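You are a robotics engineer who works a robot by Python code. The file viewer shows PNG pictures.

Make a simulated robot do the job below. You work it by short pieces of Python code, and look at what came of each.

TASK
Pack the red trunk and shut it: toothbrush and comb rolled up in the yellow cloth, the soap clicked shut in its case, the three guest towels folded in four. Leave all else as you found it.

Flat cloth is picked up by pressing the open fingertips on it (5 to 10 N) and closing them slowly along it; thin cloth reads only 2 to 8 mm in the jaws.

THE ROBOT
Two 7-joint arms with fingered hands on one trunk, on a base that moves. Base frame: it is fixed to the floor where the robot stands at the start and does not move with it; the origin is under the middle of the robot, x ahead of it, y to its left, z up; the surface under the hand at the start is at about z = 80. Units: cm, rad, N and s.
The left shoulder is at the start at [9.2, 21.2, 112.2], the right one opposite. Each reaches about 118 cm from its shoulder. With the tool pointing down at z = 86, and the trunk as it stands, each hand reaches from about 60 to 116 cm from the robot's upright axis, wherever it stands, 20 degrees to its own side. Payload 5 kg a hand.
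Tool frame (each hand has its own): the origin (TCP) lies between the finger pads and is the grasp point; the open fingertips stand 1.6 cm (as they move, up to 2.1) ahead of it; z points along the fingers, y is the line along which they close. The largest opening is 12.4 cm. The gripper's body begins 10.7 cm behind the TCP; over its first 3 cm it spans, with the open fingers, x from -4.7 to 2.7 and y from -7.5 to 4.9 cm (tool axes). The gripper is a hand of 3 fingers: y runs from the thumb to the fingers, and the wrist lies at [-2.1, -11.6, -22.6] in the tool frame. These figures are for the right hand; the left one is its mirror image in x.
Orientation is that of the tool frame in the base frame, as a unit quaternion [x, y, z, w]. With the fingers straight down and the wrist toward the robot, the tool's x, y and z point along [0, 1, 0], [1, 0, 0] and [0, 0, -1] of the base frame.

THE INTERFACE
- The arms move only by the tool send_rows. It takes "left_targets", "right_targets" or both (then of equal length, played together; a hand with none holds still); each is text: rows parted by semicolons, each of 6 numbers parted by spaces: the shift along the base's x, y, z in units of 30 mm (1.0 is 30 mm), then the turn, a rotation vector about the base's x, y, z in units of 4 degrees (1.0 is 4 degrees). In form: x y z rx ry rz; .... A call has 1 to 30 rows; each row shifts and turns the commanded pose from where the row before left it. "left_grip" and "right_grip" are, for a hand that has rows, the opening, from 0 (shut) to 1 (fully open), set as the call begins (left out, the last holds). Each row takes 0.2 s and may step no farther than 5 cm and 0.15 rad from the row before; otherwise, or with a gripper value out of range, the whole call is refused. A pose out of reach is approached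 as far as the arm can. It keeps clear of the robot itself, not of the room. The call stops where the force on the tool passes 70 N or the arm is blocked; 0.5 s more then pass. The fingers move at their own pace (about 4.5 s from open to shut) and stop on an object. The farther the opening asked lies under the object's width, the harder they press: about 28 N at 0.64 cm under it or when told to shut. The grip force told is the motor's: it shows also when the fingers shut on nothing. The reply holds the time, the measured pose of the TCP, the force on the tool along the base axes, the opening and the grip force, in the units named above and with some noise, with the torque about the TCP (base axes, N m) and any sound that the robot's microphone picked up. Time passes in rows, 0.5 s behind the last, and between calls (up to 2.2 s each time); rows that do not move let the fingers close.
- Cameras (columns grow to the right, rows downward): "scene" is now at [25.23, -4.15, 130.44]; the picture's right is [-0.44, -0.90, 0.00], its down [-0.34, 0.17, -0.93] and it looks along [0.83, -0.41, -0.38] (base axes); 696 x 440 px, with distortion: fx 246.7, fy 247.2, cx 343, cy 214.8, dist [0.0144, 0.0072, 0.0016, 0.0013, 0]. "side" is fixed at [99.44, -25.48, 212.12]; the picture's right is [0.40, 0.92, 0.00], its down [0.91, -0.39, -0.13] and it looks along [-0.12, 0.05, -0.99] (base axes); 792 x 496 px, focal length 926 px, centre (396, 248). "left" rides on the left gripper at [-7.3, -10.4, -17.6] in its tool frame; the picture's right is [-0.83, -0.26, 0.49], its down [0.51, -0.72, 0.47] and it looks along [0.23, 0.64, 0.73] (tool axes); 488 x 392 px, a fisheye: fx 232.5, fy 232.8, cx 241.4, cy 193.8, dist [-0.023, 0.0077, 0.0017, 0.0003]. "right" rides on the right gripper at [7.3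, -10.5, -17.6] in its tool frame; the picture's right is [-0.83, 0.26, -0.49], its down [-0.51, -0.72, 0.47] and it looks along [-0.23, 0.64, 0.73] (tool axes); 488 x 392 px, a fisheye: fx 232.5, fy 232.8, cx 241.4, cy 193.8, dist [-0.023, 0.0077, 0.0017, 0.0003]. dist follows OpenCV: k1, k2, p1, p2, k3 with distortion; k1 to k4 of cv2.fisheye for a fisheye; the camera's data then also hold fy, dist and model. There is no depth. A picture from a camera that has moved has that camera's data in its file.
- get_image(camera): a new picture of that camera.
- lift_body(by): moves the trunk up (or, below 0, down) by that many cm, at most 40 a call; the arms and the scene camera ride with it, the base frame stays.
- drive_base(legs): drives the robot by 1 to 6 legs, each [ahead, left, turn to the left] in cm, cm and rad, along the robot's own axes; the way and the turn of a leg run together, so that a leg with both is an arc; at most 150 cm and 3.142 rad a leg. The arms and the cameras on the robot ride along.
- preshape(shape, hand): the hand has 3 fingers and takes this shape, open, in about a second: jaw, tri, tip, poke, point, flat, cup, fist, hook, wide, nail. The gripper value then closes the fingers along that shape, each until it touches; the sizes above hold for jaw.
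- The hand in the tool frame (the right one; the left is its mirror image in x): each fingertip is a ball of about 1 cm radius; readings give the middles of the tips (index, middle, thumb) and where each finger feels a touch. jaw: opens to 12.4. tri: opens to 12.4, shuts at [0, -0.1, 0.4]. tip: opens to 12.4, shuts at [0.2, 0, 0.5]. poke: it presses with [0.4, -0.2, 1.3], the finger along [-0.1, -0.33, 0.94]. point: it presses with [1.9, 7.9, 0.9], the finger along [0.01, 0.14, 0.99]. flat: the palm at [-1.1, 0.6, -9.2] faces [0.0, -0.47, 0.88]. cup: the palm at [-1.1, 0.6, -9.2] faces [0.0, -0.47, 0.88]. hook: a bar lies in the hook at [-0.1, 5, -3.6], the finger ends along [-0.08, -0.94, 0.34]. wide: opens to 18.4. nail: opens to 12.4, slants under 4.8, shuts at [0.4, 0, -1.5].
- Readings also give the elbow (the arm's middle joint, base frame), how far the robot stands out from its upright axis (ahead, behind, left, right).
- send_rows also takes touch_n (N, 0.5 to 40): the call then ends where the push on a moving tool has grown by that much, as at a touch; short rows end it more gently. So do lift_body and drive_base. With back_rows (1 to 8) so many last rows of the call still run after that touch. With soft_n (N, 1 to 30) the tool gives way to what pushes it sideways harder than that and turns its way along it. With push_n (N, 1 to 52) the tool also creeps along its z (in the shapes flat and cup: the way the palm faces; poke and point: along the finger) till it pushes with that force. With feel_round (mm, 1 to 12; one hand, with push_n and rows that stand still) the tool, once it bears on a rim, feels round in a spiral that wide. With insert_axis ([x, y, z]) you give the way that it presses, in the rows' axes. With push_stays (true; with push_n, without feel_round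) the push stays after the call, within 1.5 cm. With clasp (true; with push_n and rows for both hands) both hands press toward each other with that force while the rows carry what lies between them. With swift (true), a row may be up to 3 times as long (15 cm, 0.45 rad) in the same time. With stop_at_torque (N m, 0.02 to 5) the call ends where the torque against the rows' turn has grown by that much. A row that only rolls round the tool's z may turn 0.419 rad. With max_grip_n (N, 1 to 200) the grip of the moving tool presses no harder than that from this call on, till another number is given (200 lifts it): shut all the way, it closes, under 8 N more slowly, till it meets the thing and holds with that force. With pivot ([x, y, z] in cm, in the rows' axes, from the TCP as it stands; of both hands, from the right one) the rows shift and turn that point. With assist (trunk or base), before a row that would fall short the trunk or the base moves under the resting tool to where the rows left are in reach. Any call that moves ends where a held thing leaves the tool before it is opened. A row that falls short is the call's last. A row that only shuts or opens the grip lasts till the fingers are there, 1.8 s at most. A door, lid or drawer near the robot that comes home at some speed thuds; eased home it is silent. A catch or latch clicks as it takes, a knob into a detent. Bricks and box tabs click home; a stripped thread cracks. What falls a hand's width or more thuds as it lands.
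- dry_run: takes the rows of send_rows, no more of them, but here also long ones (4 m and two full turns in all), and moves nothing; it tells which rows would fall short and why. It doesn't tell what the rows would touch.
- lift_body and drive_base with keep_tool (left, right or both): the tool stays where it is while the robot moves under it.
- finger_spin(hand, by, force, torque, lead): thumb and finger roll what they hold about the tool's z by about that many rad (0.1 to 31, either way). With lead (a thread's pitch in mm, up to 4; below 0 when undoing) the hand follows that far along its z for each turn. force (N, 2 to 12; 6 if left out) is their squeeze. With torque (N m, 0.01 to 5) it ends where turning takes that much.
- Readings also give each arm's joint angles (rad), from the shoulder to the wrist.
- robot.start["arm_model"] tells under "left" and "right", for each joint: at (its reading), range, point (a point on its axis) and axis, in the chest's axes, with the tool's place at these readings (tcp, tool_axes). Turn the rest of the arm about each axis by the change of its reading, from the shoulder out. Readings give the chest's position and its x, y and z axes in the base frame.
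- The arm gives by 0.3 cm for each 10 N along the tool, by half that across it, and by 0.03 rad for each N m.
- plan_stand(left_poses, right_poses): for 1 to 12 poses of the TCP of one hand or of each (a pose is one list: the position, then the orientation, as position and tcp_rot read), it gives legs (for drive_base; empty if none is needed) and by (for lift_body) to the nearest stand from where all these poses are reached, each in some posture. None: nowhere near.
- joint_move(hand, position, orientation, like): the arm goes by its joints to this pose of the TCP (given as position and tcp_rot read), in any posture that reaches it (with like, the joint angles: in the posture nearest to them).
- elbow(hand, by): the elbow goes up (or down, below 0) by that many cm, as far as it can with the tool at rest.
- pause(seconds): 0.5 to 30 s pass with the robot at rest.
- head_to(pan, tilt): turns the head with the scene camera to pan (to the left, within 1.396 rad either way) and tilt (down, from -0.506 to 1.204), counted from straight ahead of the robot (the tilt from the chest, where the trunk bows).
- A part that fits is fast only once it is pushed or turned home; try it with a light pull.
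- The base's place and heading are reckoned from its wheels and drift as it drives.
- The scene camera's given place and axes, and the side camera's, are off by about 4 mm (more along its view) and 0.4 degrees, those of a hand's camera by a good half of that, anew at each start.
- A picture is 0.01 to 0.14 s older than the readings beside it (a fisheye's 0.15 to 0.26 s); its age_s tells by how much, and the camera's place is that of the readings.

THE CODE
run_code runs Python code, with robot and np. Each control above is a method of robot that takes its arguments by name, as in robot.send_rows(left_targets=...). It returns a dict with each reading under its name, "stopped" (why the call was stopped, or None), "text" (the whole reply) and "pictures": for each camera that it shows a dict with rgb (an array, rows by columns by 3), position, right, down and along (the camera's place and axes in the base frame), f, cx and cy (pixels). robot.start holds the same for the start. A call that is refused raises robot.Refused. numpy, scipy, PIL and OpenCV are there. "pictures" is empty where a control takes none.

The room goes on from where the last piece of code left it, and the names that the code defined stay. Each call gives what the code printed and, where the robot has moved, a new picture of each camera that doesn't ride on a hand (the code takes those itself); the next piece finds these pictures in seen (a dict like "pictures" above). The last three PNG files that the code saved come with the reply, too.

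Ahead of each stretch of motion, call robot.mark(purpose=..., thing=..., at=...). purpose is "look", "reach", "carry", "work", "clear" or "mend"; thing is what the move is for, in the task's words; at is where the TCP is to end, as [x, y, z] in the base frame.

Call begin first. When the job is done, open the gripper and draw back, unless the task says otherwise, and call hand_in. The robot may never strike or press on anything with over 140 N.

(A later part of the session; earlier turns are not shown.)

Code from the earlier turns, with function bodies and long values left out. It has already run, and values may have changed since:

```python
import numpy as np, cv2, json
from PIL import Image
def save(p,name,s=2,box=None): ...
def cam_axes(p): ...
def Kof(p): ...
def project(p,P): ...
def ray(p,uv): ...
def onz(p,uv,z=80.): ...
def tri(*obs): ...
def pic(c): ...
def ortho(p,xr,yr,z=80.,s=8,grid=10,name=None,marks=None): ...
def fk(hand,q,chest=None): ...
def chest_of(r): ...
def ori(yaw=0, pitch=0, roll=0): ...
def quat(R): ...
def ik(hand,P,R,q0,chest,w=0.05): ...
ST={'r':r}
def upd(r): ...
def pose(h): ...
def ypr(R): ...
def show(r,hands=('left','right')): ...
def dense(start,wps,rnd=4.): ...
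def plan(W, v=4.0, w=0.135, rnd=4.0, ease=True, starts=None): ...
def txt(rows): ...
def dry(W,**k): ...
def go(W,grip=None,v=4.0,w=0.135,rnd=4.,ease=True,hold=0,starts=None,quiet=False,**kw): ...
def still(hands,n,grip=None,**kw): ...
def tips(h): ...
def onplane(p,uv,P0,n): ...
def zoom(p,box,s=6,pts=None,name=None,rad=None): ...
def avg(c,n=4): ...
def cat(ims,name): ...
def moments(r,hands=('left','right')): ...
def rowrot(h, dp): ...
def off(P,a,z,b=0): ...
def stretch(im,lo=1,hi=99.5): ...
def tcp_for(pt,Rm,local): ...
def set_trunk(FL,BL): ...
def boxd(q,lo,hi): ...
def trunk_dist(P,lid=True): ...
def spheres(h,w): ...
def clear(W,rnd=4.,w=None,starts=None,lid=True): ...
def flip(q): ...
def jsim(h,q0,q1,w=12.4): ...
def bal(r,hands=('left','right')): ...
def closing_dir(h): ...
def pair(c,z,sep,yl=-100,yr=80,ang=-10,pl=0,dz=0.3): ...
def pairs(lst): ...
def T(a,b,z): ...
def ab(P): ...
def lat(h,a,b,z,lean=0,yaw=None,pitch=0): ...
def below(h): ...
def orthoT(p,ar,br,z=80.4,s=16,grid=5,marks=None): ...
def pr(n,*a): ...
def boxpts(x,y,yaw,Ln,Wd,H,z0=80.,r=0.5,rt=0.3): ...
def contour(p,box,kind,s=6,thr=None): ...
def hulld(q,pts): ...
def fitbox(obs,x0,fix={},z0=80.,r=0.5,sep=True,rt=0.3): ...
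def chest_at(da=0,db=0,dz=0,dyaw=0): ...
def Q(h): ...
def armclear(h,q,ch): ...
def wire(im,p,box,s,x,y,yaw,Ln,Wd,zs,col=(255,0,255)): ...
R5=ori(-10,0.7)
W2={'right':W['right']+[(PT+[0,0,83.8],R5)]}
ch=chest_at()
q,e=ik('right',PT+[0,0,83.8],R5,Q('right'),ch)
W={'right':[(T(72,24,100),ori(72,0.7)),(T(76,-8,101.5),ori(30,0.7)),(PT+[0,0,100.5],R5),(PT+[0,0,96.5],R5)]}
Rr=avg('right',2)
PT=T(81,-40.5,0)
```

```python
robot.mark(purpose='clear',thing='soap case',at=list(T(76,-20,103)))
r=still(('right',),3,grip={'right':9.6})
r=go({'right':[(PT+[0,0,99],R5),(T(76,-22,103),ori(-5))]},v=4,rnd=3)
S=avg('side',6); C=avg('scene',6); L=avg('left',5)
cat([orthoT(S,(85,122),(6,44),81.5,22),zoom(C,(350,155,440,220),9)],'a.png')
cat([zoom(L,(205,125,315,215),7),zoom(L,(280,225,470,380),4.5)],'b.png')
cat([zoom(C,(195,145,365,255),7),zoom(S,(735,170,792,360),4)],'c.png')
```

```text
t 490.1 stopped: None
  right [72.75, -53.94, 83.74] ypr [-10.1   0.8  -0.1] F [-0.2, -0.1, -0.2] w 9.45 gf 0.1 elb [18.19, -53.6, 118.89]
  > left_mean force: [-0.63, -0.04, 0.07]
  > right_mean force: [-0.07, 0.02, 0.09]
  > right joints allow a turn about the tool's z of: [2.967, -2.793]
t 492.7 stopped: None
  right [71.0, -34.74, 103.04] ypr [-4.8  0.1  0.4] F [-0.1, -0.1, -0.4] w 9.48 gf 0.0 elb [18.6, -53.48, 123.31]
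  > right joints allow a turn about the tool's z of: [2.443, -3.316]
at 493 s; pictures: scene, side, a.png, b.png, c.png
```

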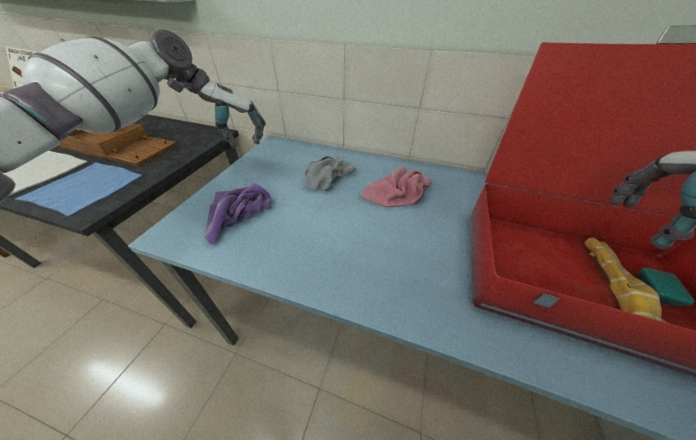

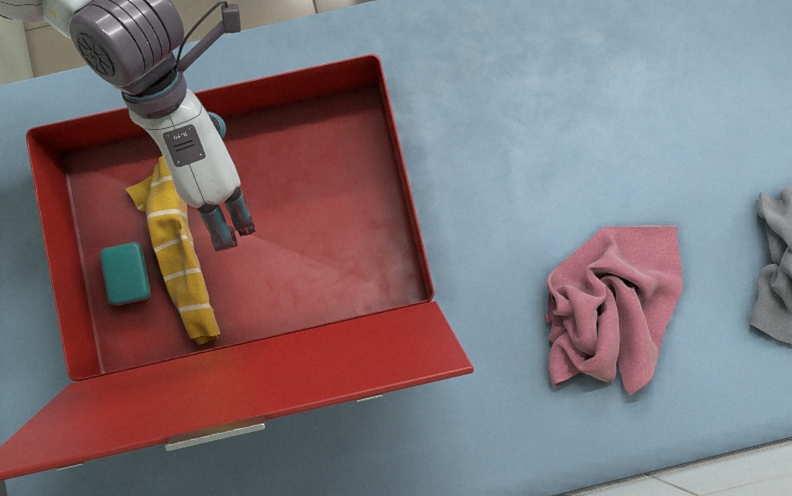

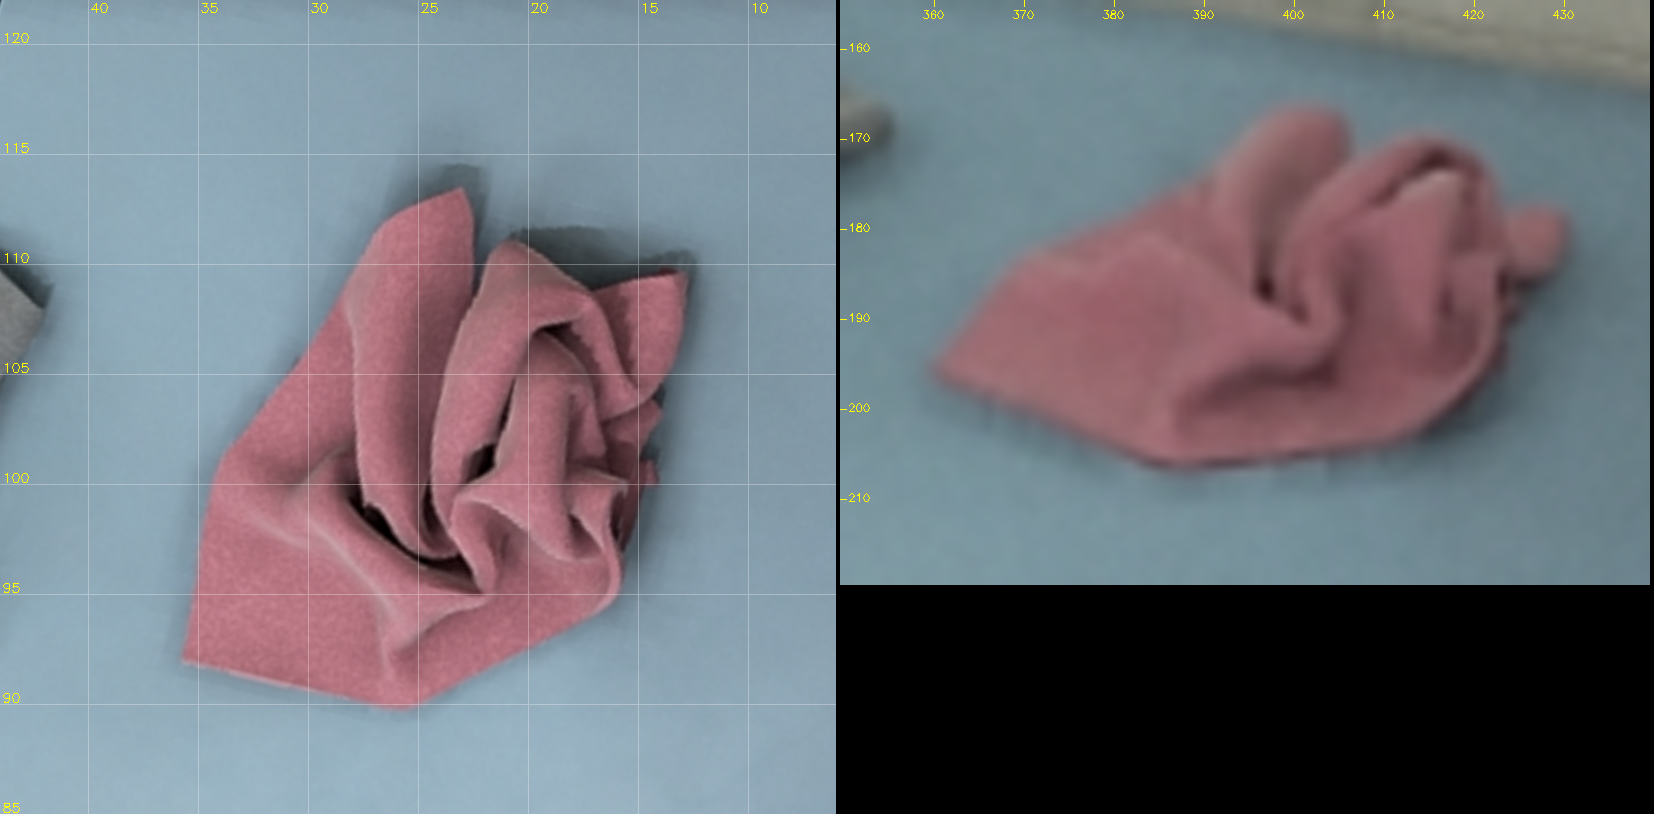

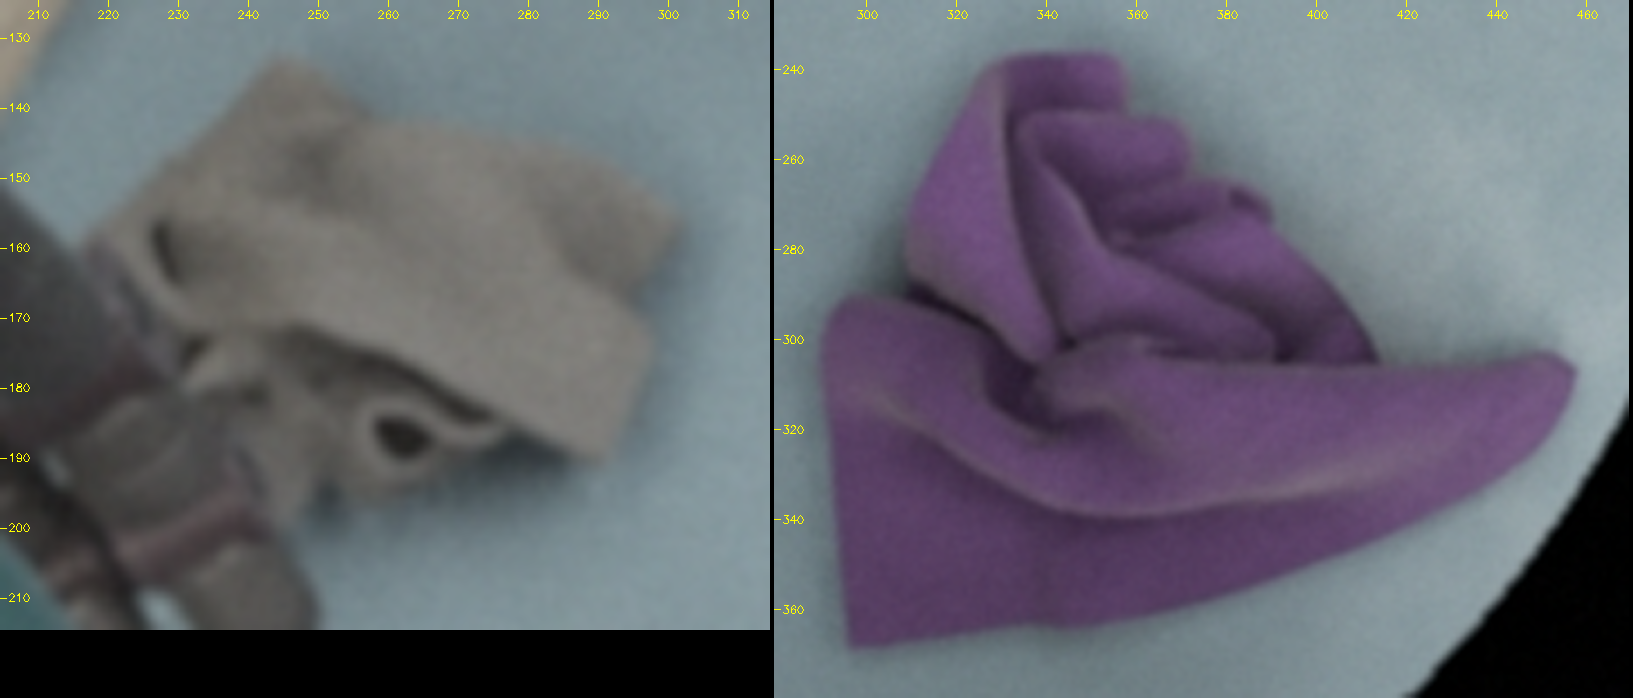

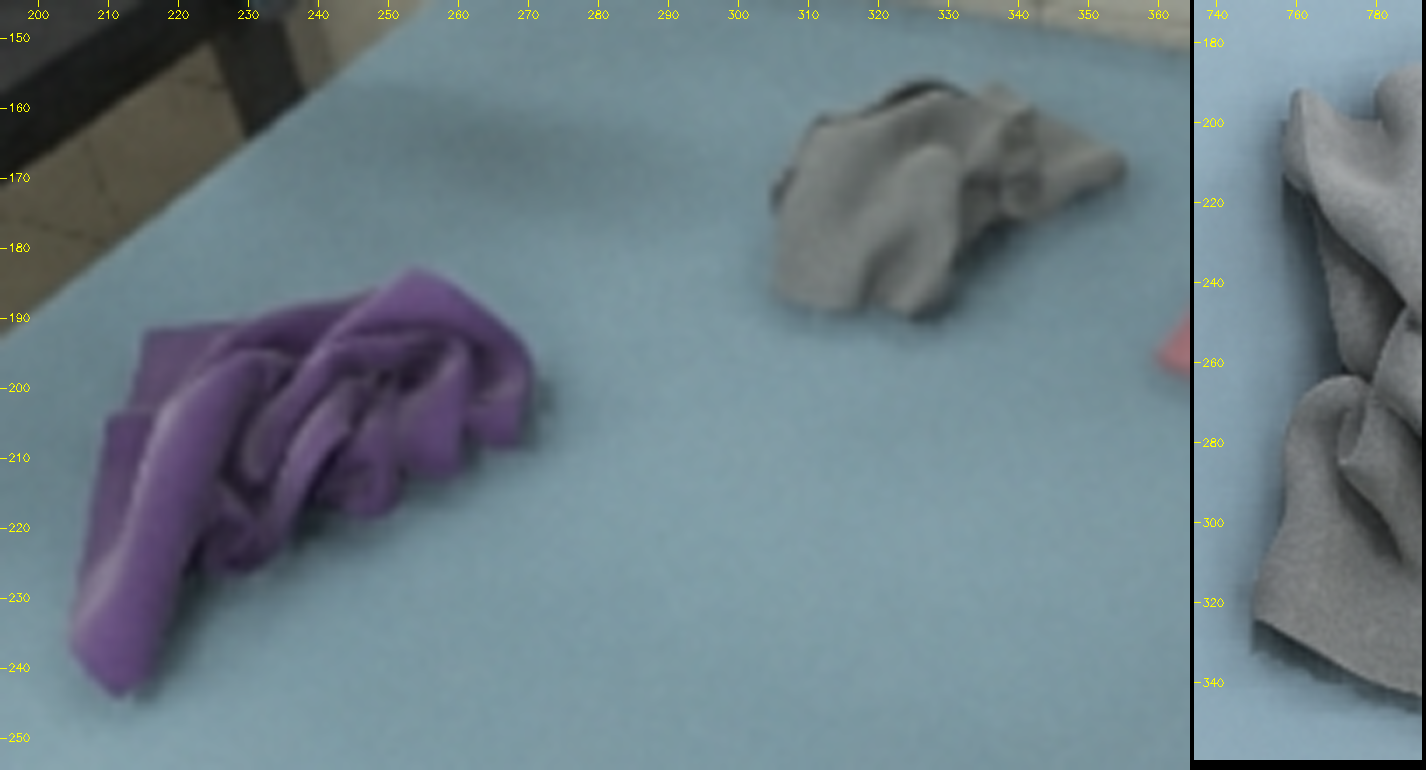

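```python
robot.mark(purpose='reach',thing='pink towel',at=list(T(93.5,33,81.6)))
r=upd(robot.preshape(shape='tip',hand='left')); r=upd(robot.preshape(shape='tip',hand='right'))
W={'left':[(T(88,48,97),ori(-20)),(T(93.5,33,87),ori(25))],'right':[(T(70,-10,103),ori(-5)),(T(66,4,102),ori(0,0,0))]}
print(clear(W,w=12)); rr_=dry(W)
```

```text
{'left': (7.9, 9, 2.0), 'right': (8.0, 1, 1.76)}
14 rows: every row is in reach
left fingertips at the last pose, as now bent (base frame): [[104.3, 19.2, 86.7], [96.9, 17.3, 92.6], [91.3, 13.2, 86.8]]
right fingertips at the last pose, as now bent (base frame): [[72.8, -7.4, 101.6], [65.4, -8.9, 107.0], [58.5, -7.5, 101.7]]
at 495 s; pictures: scene, side
```

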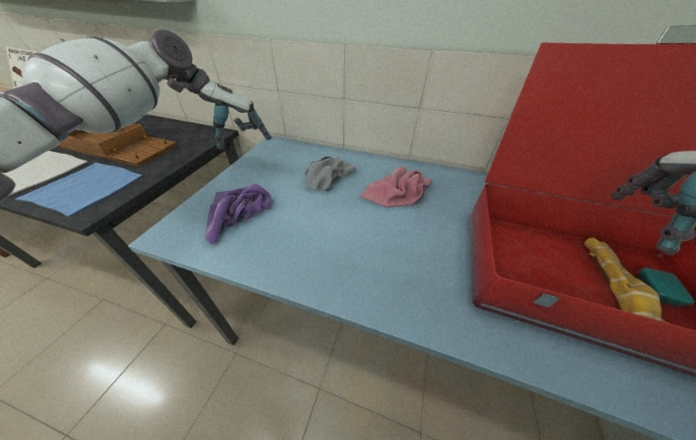

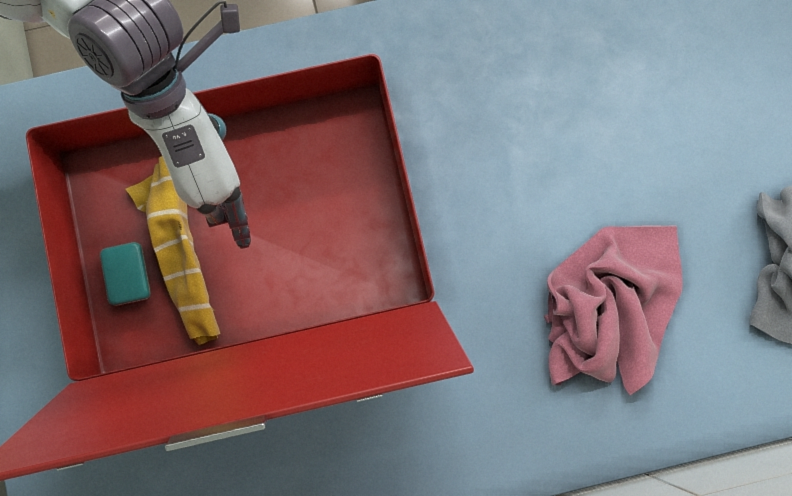

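```python
W={'left':[(T(88,48,97),ori(-20)),(T(93.5,33,88),ori(25)),(T(93.5,33,85),ori(25))]}
r=go(W,grip={'left':3.5},v=3.0)
L=avg('left',3); t=tips('left')
cat([orthoT(L,(85,105),(24,44),80.4,32,marks=[ab(t[0]),ab(t[2])]),zoom(L,(150,130,370,340),3)],'b.png')
```

```text
t 500.6 stopped: None
  left [97.85, 16.21, 84.97] ypr [25.  -0.1  0.1] F [-0.5, -0.2, 0.2] w 3.36 gf 0.1 elb [59.6, 48.31, 110.21]
  > left joints allow a turn about the tool's z of: [2.443, -1.571]
at 501 s; pictures: scene, side, b.png
```

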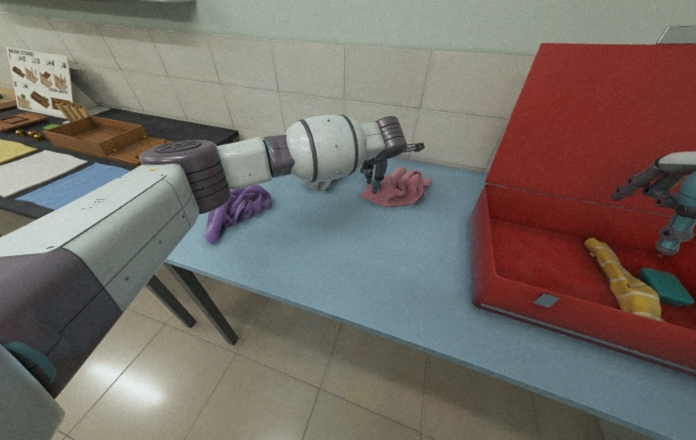

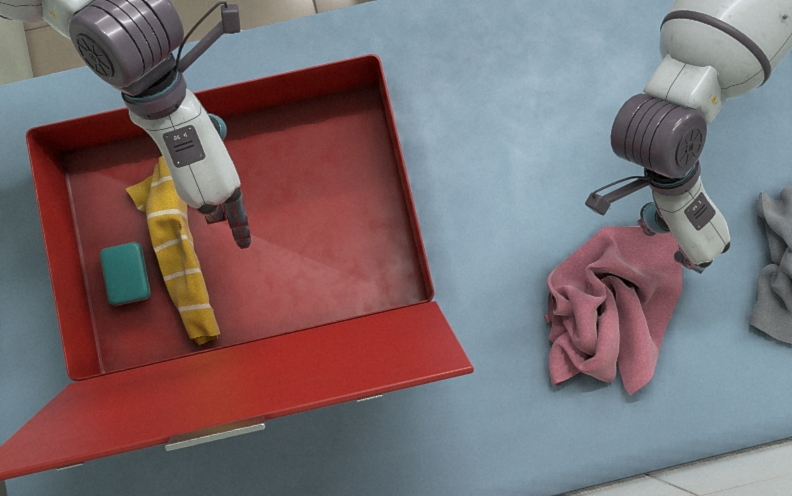

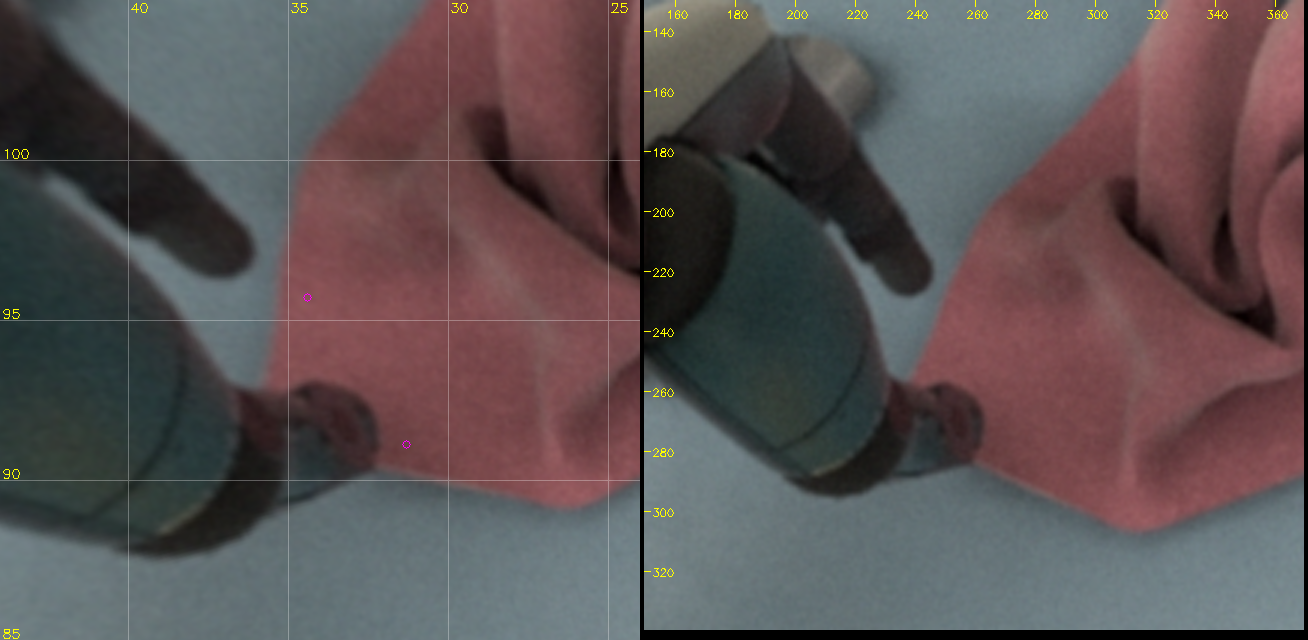

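```python
M0={h:np.array(ST['r'][h+'_moment']) for h in ('left','right')}
RP=ori(25,0.4)
r=go({'left':[(T(93.6,32.9,81.9),RP)]},v=1.2,quiet=True)
r=still(('left',),5,push_n=8); bal(r,('left',))
r=still(('left',),11,grip={'left':0},push_n=8,max_grip_n=7.5)
r=still(('left',),2,grip={'left':0},max_grip_n=20)
robot.mark(purpose='work',thing='pink towel',at=list(T(80,36,125)))
r=go({'left':[(T(93.4,32.9,87),RP)]},v=1.5)
L=pic('left'); S=pic('side'); zoom(L,(150,130,370,340),4,name='b.png');
```

```text
t 503.1 stopped: None
  left [97.87, 16.22, 81.65] ypr [25.   0.5 -0.1] F [-1.3, 0.1, 7.8] w 3.42 gf 0.1 elb [59.2, 48.01, 108.29]
  > left_mean force: [-0.89, -0.07, 5.03]
  > right_mean force: [-0.04, -0.14, -0.29]
  > left joints allow a turn about the tool's z of: [2.443, -1.396]
  load at tool y: {'left': np.float64(-0.6)}
t 507.3 stopped: None
  left [97.85, 16.11, 81.64] ypr [25.   0.5 -0.2] F [-0.5, -1.4, 8.0] w 0.0 gf 7.6 elb [59.22, 47.88, 108.28]
  > left_mean force: [-0.79, -1.34, 7.88]
  > right_mean force: [-0.03, -0.12, -0.28]
  > left joints allow a turn about the tool's z of: [2.443, -1.396]
t 508.1 stopped: None
  left [97.86, 16.08, 81.61] ypr [25.   0.5 -0.2] F [-0.3, -2.1, 7.6] w 0.0 gf 20.3 elb [59.22, 47.88, 108.28]
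  > left_mean force: [-0.7, -1.54, 7.85]
  > right_mean force: [-0.04, -0.12, -0.27]
  > left joints allow a turn about the tool's z of: [2.443, -1.396]
t 509.8 stopped: None
  left [97.68, 16.26, 86.53] ypr [25.   0.5  0.1] F [-0.6, -0.3, -0.1] w 0.0 gf 3.5 elb [59.59, 48.71, 110.49]
  > left joints allow a turn about the tool's z of: [2.443, -1.571]
at 510 s; pictures: scene, side, b.png
```

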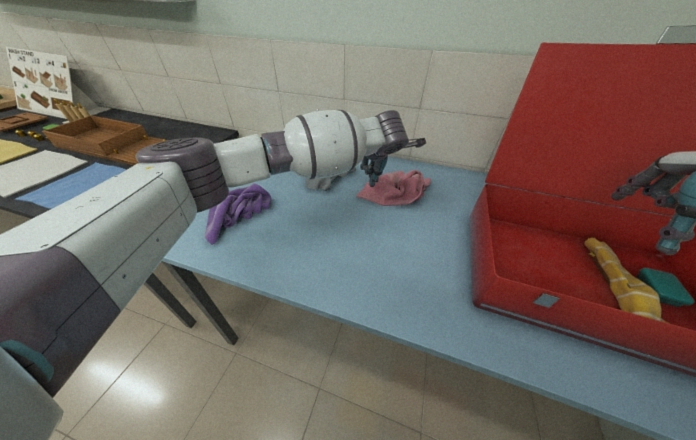

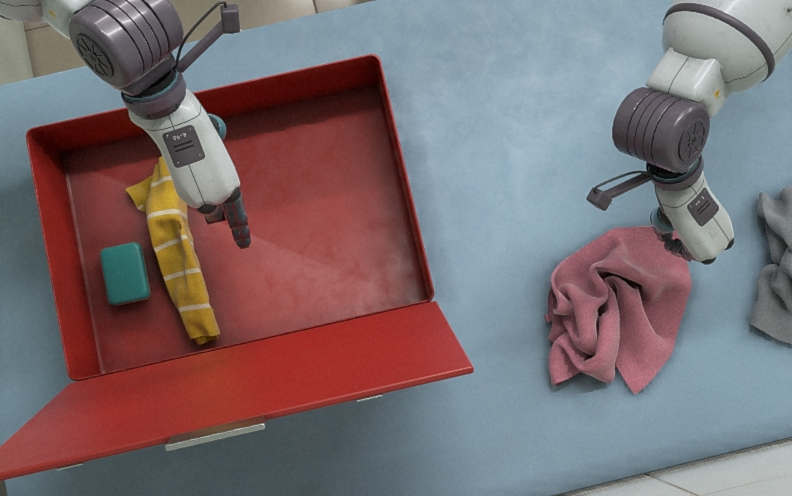

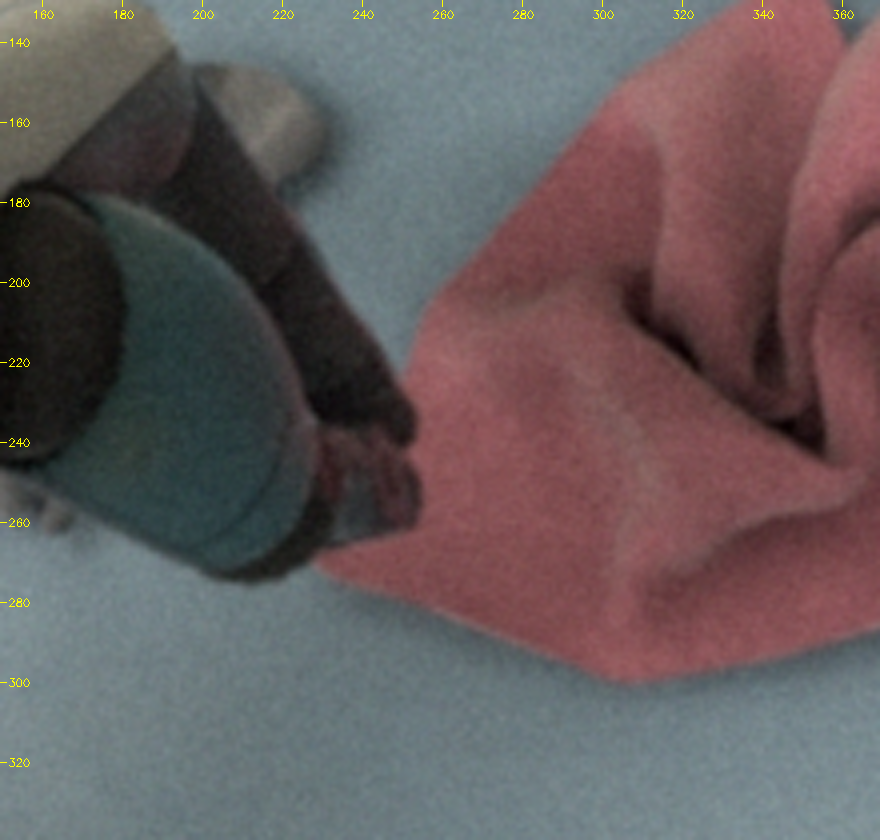

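```python
L=avg('left',2); print(ab(np.ravel(onz(L,(227,270),80.4))),ab(np.ravel(onz(L,(307,300),80.4))),ab(np.ravel(onz(L,(256,205),81))))
Image.fromarray(orthoT(L,(85,105),(24,44),80.4,32)).save('a.png')
```

```text
[91.1 37.9] [89.6 27.3] [99.9 36. ]
at 510 s; pictures: a.png
```

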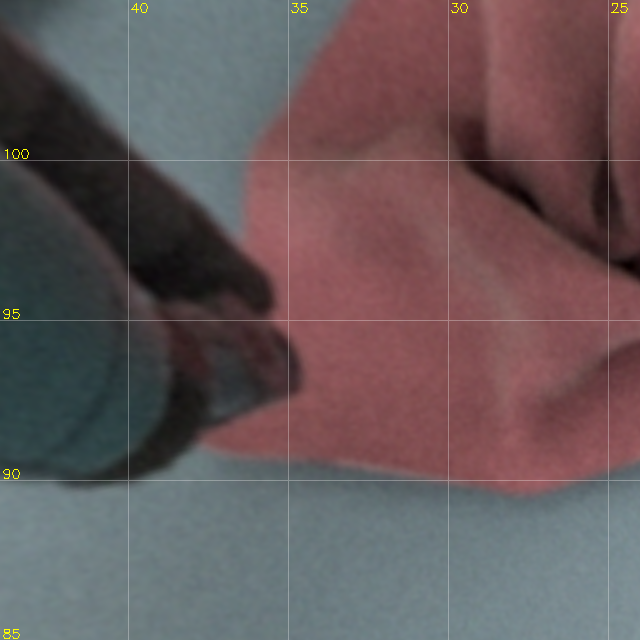

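```python
robot.mark(purpose='mend',thing='pink towel',at=list(T(94.8,33.2,81.6)))
RP=ori(22,0.4)
r=go({'left':[(T(94.8,33.2,84.5),RP),(T(94.8,33.2,81.85),RP)]},grip={'left':5.7},v=0.8,quiet=True,rnd=1)
r=still(('left',),5,push_n=10); bal(r,('left',))
r=still(('left',),16,grip={'left':0},push_n=10,max_grip_n=7.8)
L=pic('left'); zoom(L,(150,130,370,340),4,name='b.png');
```

```text
t 513.2 stopped: None
  left [99.17, 16.23, 81.54] ypr [21.8  0.3 -0.1] F [-1.1, 1.0, 9.8] w 5.77 gf 0.1 elb [59.2, 47.6, 108.01]
  > left_mean force: [-0.87, 0.52, 7.19]
  > right_mean force: [-0.03, -0.18, -0.33]
  > left joints allow a turn about the tool's z of: [2.269, -1.396]
  load at tool y: {'left': np.float64(-1.7)}
t 519.2 stopped: None
  left [99.15, 16.2, 81.58] ypr [21.9  0.3 -0.1] F [-0.1, -1.2, 9.9] w 0.0 gf 7.3 elb [59.22, 47.7, 108.02]
  > left_mean force: [-0.42, -1.11, 9.7]
  > right_mean force: [-0.03, -0.25, -0.35]
  > left joints allow a turn about the tool's z of: [2.269, -1.396]
at 519 s; pictures: scene, side, b.png
```

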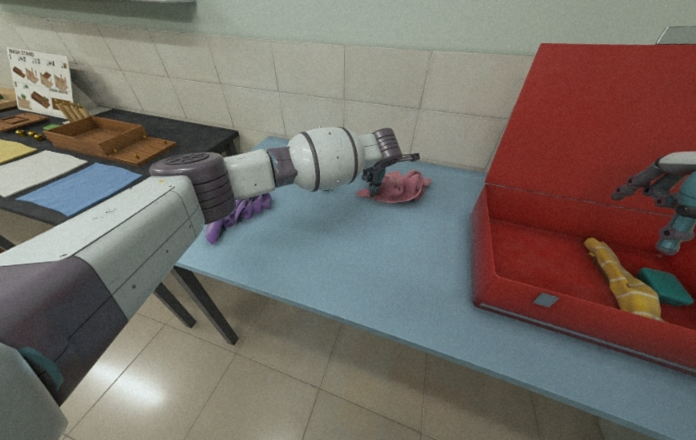

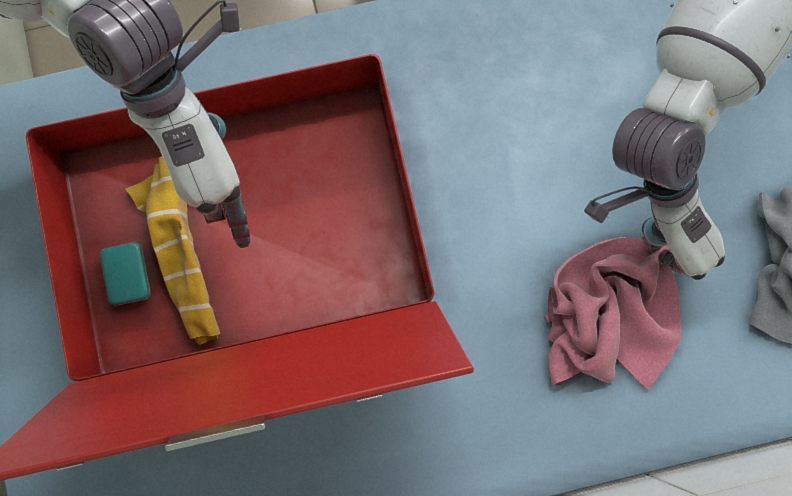

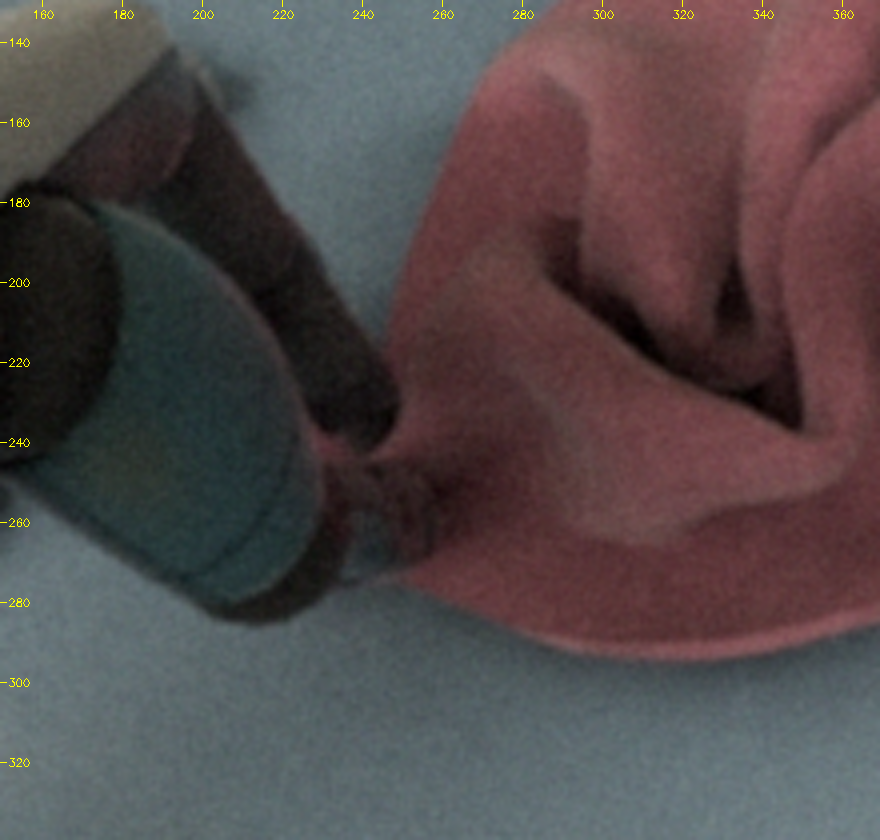

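```python
r=still(('left',),2,grip={'left':0},max_grip_n=20)
robot.mark(purpose='work',thing='pink towel',at=list(T(76,36,122)))
r=go({'left':[(T(94.3,33.2,89),RP)]},v=2)
if r['left_gripper_force']>6:
    W={'left':[(T(88,33,104),ori(5,10)),(T(76,36,122),ori(-30,25))]}
    r=go(W,v=3.5,hold=2)
    r=upd(robot.head_to(pan=0.3,tilt=0.45))
```

```text
t 520.0 stopped: None
  left [99.15, 16.2, 81.58] ypr [21.9  0.2 -0.1] F [0.1, -1.3, 9.8] w 0.0 gf 19.8 elb [59.22, 47.7, 108.02]
  > left_mean force: [-0.32, -1.18, 9.91]
  > right_mean force: [0.0, -0.25, -0.34]
  > left joints allow a turn about the tool's z of: [2.269, -1.396]
t 521.6 stopped: None
  left [98.64, 16.4, 88.38] ypr [21.9  0.3 -0.1] F [-0.7, -0.2, 0.1] w 0.0 gf 20.0 elb [59.6, 48.89, 110.9]
  > left joints allow a turn about the tool's z of: [2.443, -1.571]
t 524.9 stopped: None
  left [81.13, 22.2, 121.99] ypr [-29.6  24.9   0.2] F [-0.6, 0.0, -0.5] w 0.0 gf 19.8 elb [46.5, 71.18, 122.01]
  > left_mean force: [-1.01, -0.22, -0.17]
  > right_mean force: [0.08, 0.02, -0.23]
  > left joints allow a turn about the tool's z of: [3.491, -2.269]
at 526 s; pictures: scene, side
```

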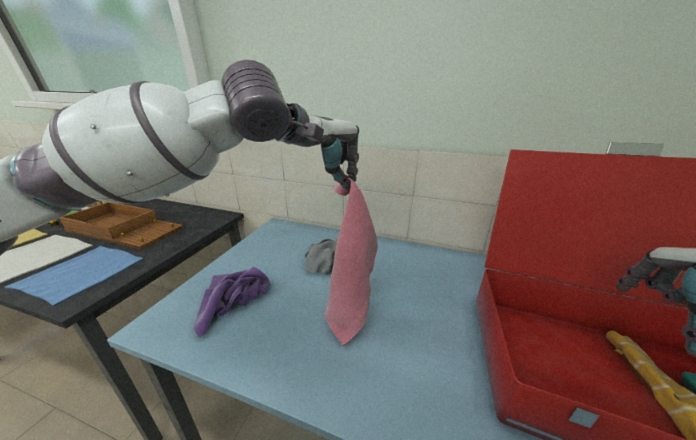

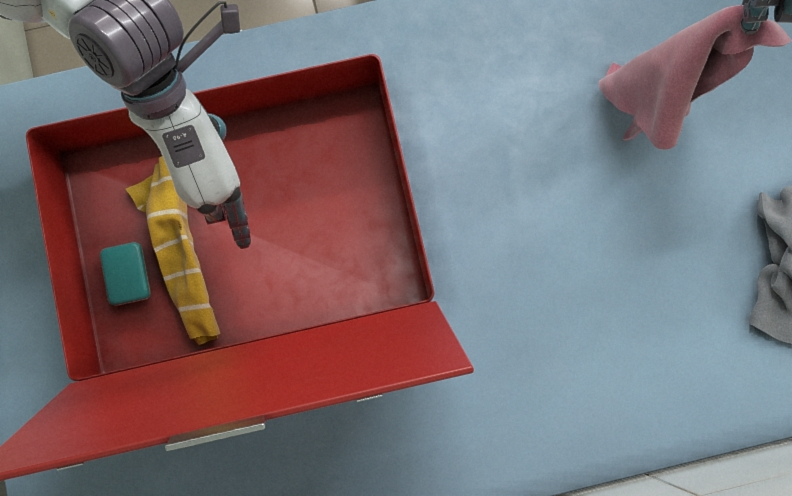

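```python
S=avg('side',4); C=avg('scene',4); L=avg('left',3); Rr=avg('right',3)
cat([zoom(C,(300,165,400,355),4.5),zoom(S,(585,0,792,165),4.5)],'a.png')
cat([cv2.resize(L['rgb'],None,fx=1.8,fy=1.8),cv2.resize(Rr['rgb'],None,fx=1.8,fy=1.8)],'b.png')
print(ab(C['position']),C['position'])
```

```text
[24.6 19.5] [ 27.64  14.96 138.86]
at 529 s; pictures: a.png, b.png
```

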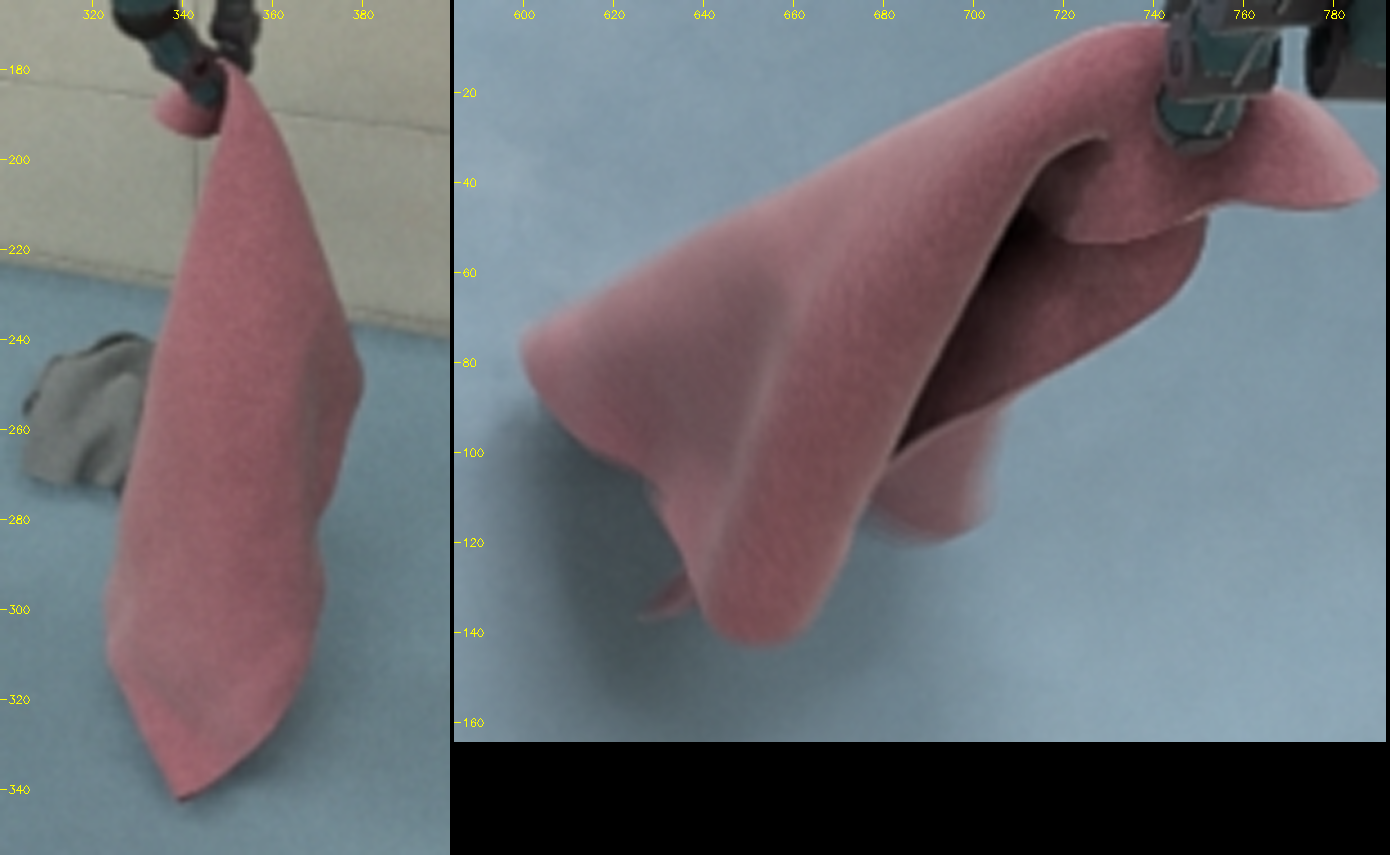

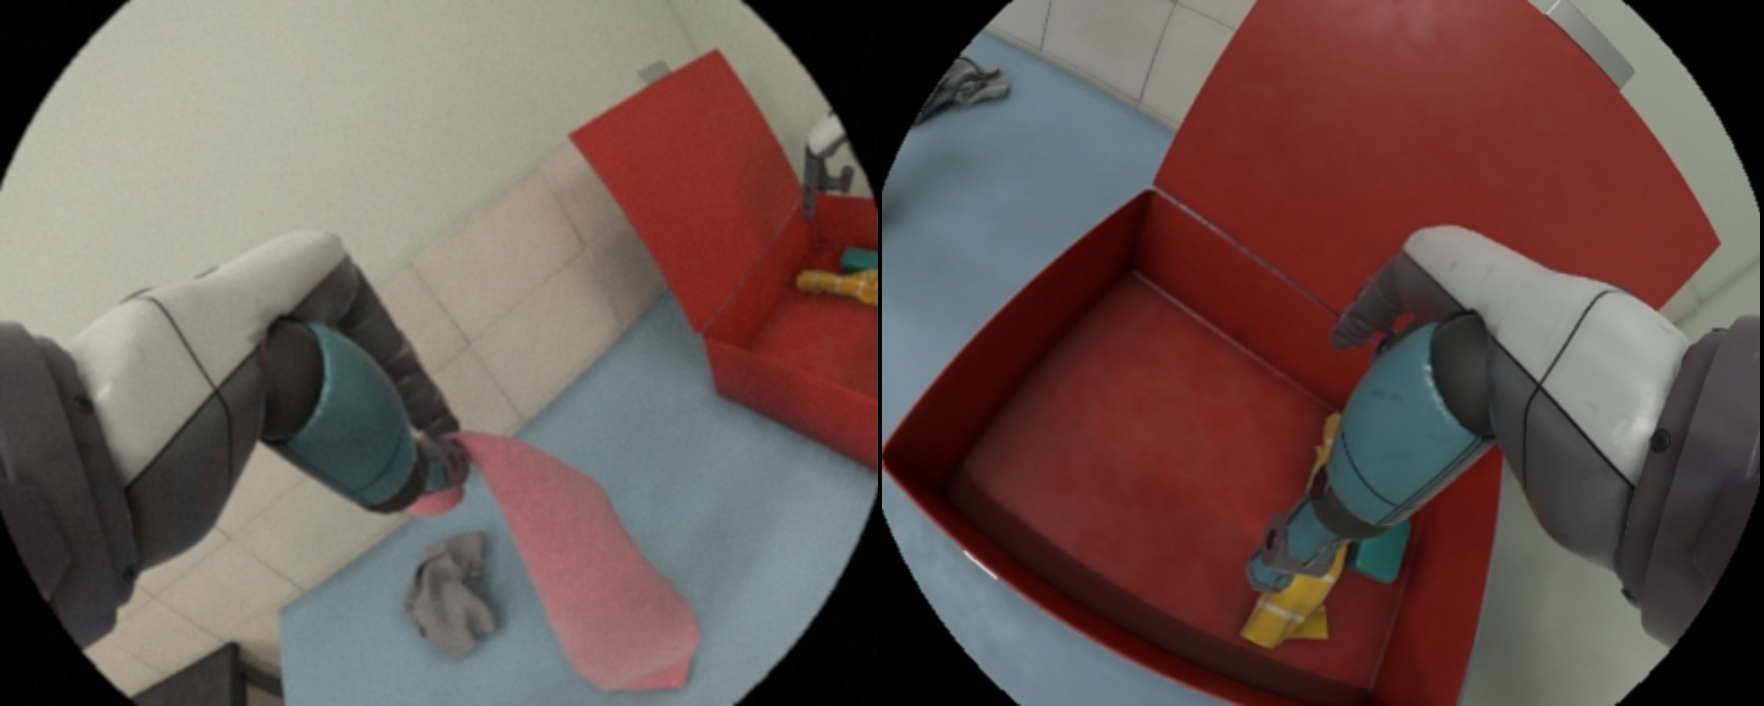

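```python
S=pic('side'); C=pic('scene'); L=pic('left')
cat([zoom(C,(300,225,400,355),6.5),zoom(S,(585,30,730,165),6)],'a.png')
zoom(L,(280,260,410,392),6,name='b.png');
```

```text
at 529 s; pictures: a.png, b.png
```

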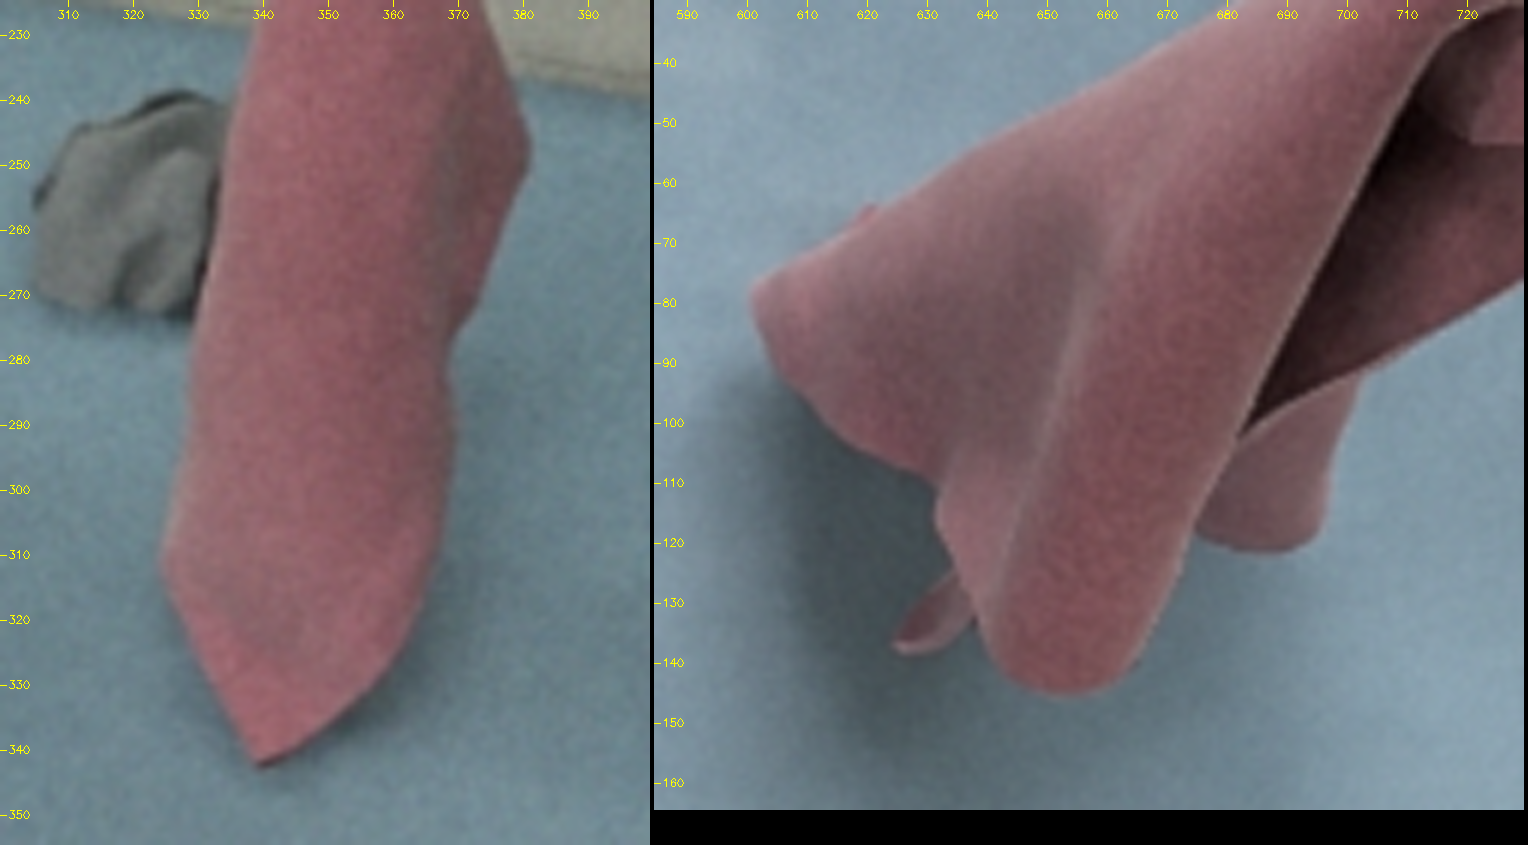

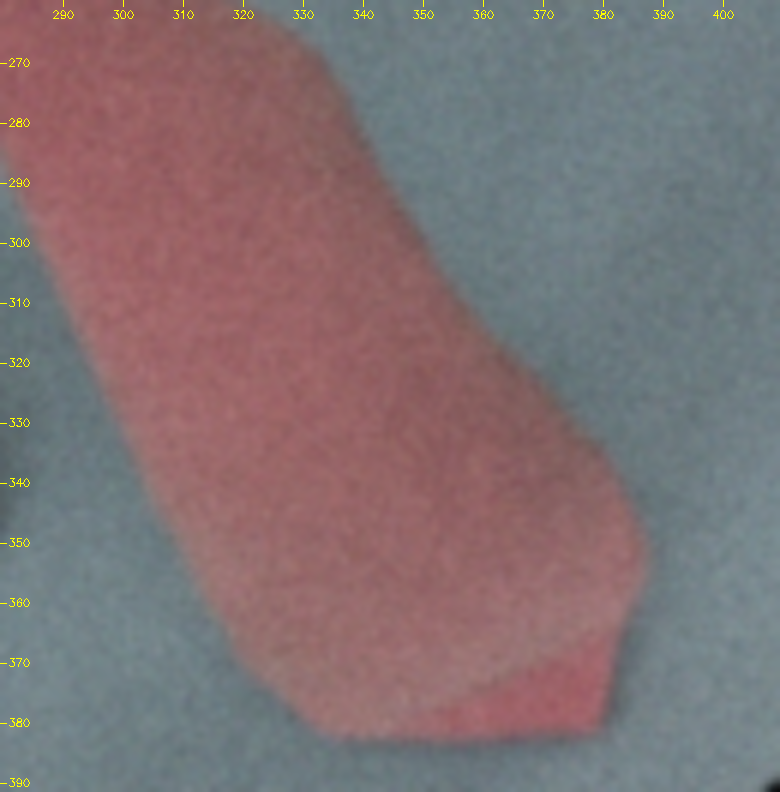

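```python
pr('lowest',(C,(339.5,342.5)),(L,(379.5,381.5)),(S,(620,63)))
pr('lowest2',(C,(339.5,342.5)),(L,(379.5,381.5)))
pr('fold',(C,(381,248)),(S,(650,145)))
for z in (85,90,95,100): print(z,ab(np.ravel(onz(S,(624.5,137.5),z))),project(C,onz(S,(624.5,137.5),z)))
```

```text
lowest (array([71.316, 22.919, 79.825]), array([0.31, 0.35, 0.26])) [66.3 35. ]
lowest2 (array([70.79 , 22.95 , 80.917]), array([0.06, 0.06])) [65.7 34.9]
fold (array([ 86.829,  14.015, 100.578]), array([0.08, 0.08])) [83.1 28.9]
85 [78.5 30.9] [[367.369 299.738]]
90 [79.4 29.4] [[374.085 285.505]]
95 [80.4 27.9] [[381.156 270.546]]
100 [81.3 26.3] [[388.616 254.799]]
at 529 s; pictures: none, as the robot has not moved
```

```python
for yaw,lean in ((-150,60),(-165,60),(-150,85),(-170,85)):
    W={'left':[(T(73,38,130),ori(-90,10,25)),(T(70,38,134),ori(yaw,0,lean))]}
    rr_=dry(W)
    q,e=ik('left',T(70,38,134),ori(yaw,0,lean),Q('left'),chest_at()); print(q.round(2),round(e,2),armclear('left',q,chest_at()))
```

```text
18 rows: every row is in reach
left fingertips at the last pose, as now bent (base frame): [[75.3, 24.9, 133.4], [73.0, 30.2, 138.6], [77.1, 25.9, 133.7]]
[ 2.08  1.01 -0.97  1.64  2.5  -1.37 -2.02] 0.0 ([np.float64(63.4), np.float64(42.1)], array([ 48.,  70., 122.]))
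20 rows: every row is in reach
left fingertips at the last pose, as now bent (base frame): [[75.2, 25.0, 133.4], [74.4, 30.7, 138.6], [77.2, 25.4, 133.7]]
[ 2.1   0.91 -0.99  1.47  2.62 -1.62 -2.19] 0.0 ([np.float64(63.4), np.float64(38.1)], array([ 51.,  67., 123.]))
20 rows: every row is in reach
left fingertips at the last pose, as now bent (base frame): [[75.4, 24.7, 133.6], [72.3, 31.5, 135.8], [77.2, 25.8, 133.9]]
[ 2.3   1.2  -1.47  1.76 -0.13  1.02  0.43] 0.0 ([np.float64(63.4), np.float64(44.1)], array([ 40.,  76., 125.]))
22 rows: every row is in reach
left fingertips at the last pose, as now bent (base frame): [[75.2, 24.7, 133.5], [74.6, 32.2, 135.8], [77.2, 25.2, 133.8]]
[ 2.25  1.04 -1.43  1.51 -0.04  1.45  0.35] 0.0 ([np.float64(63.4), np.float64(41.9)], array([ 47.,  71., 125.]))
at 529 s; pictures: scene, side
```

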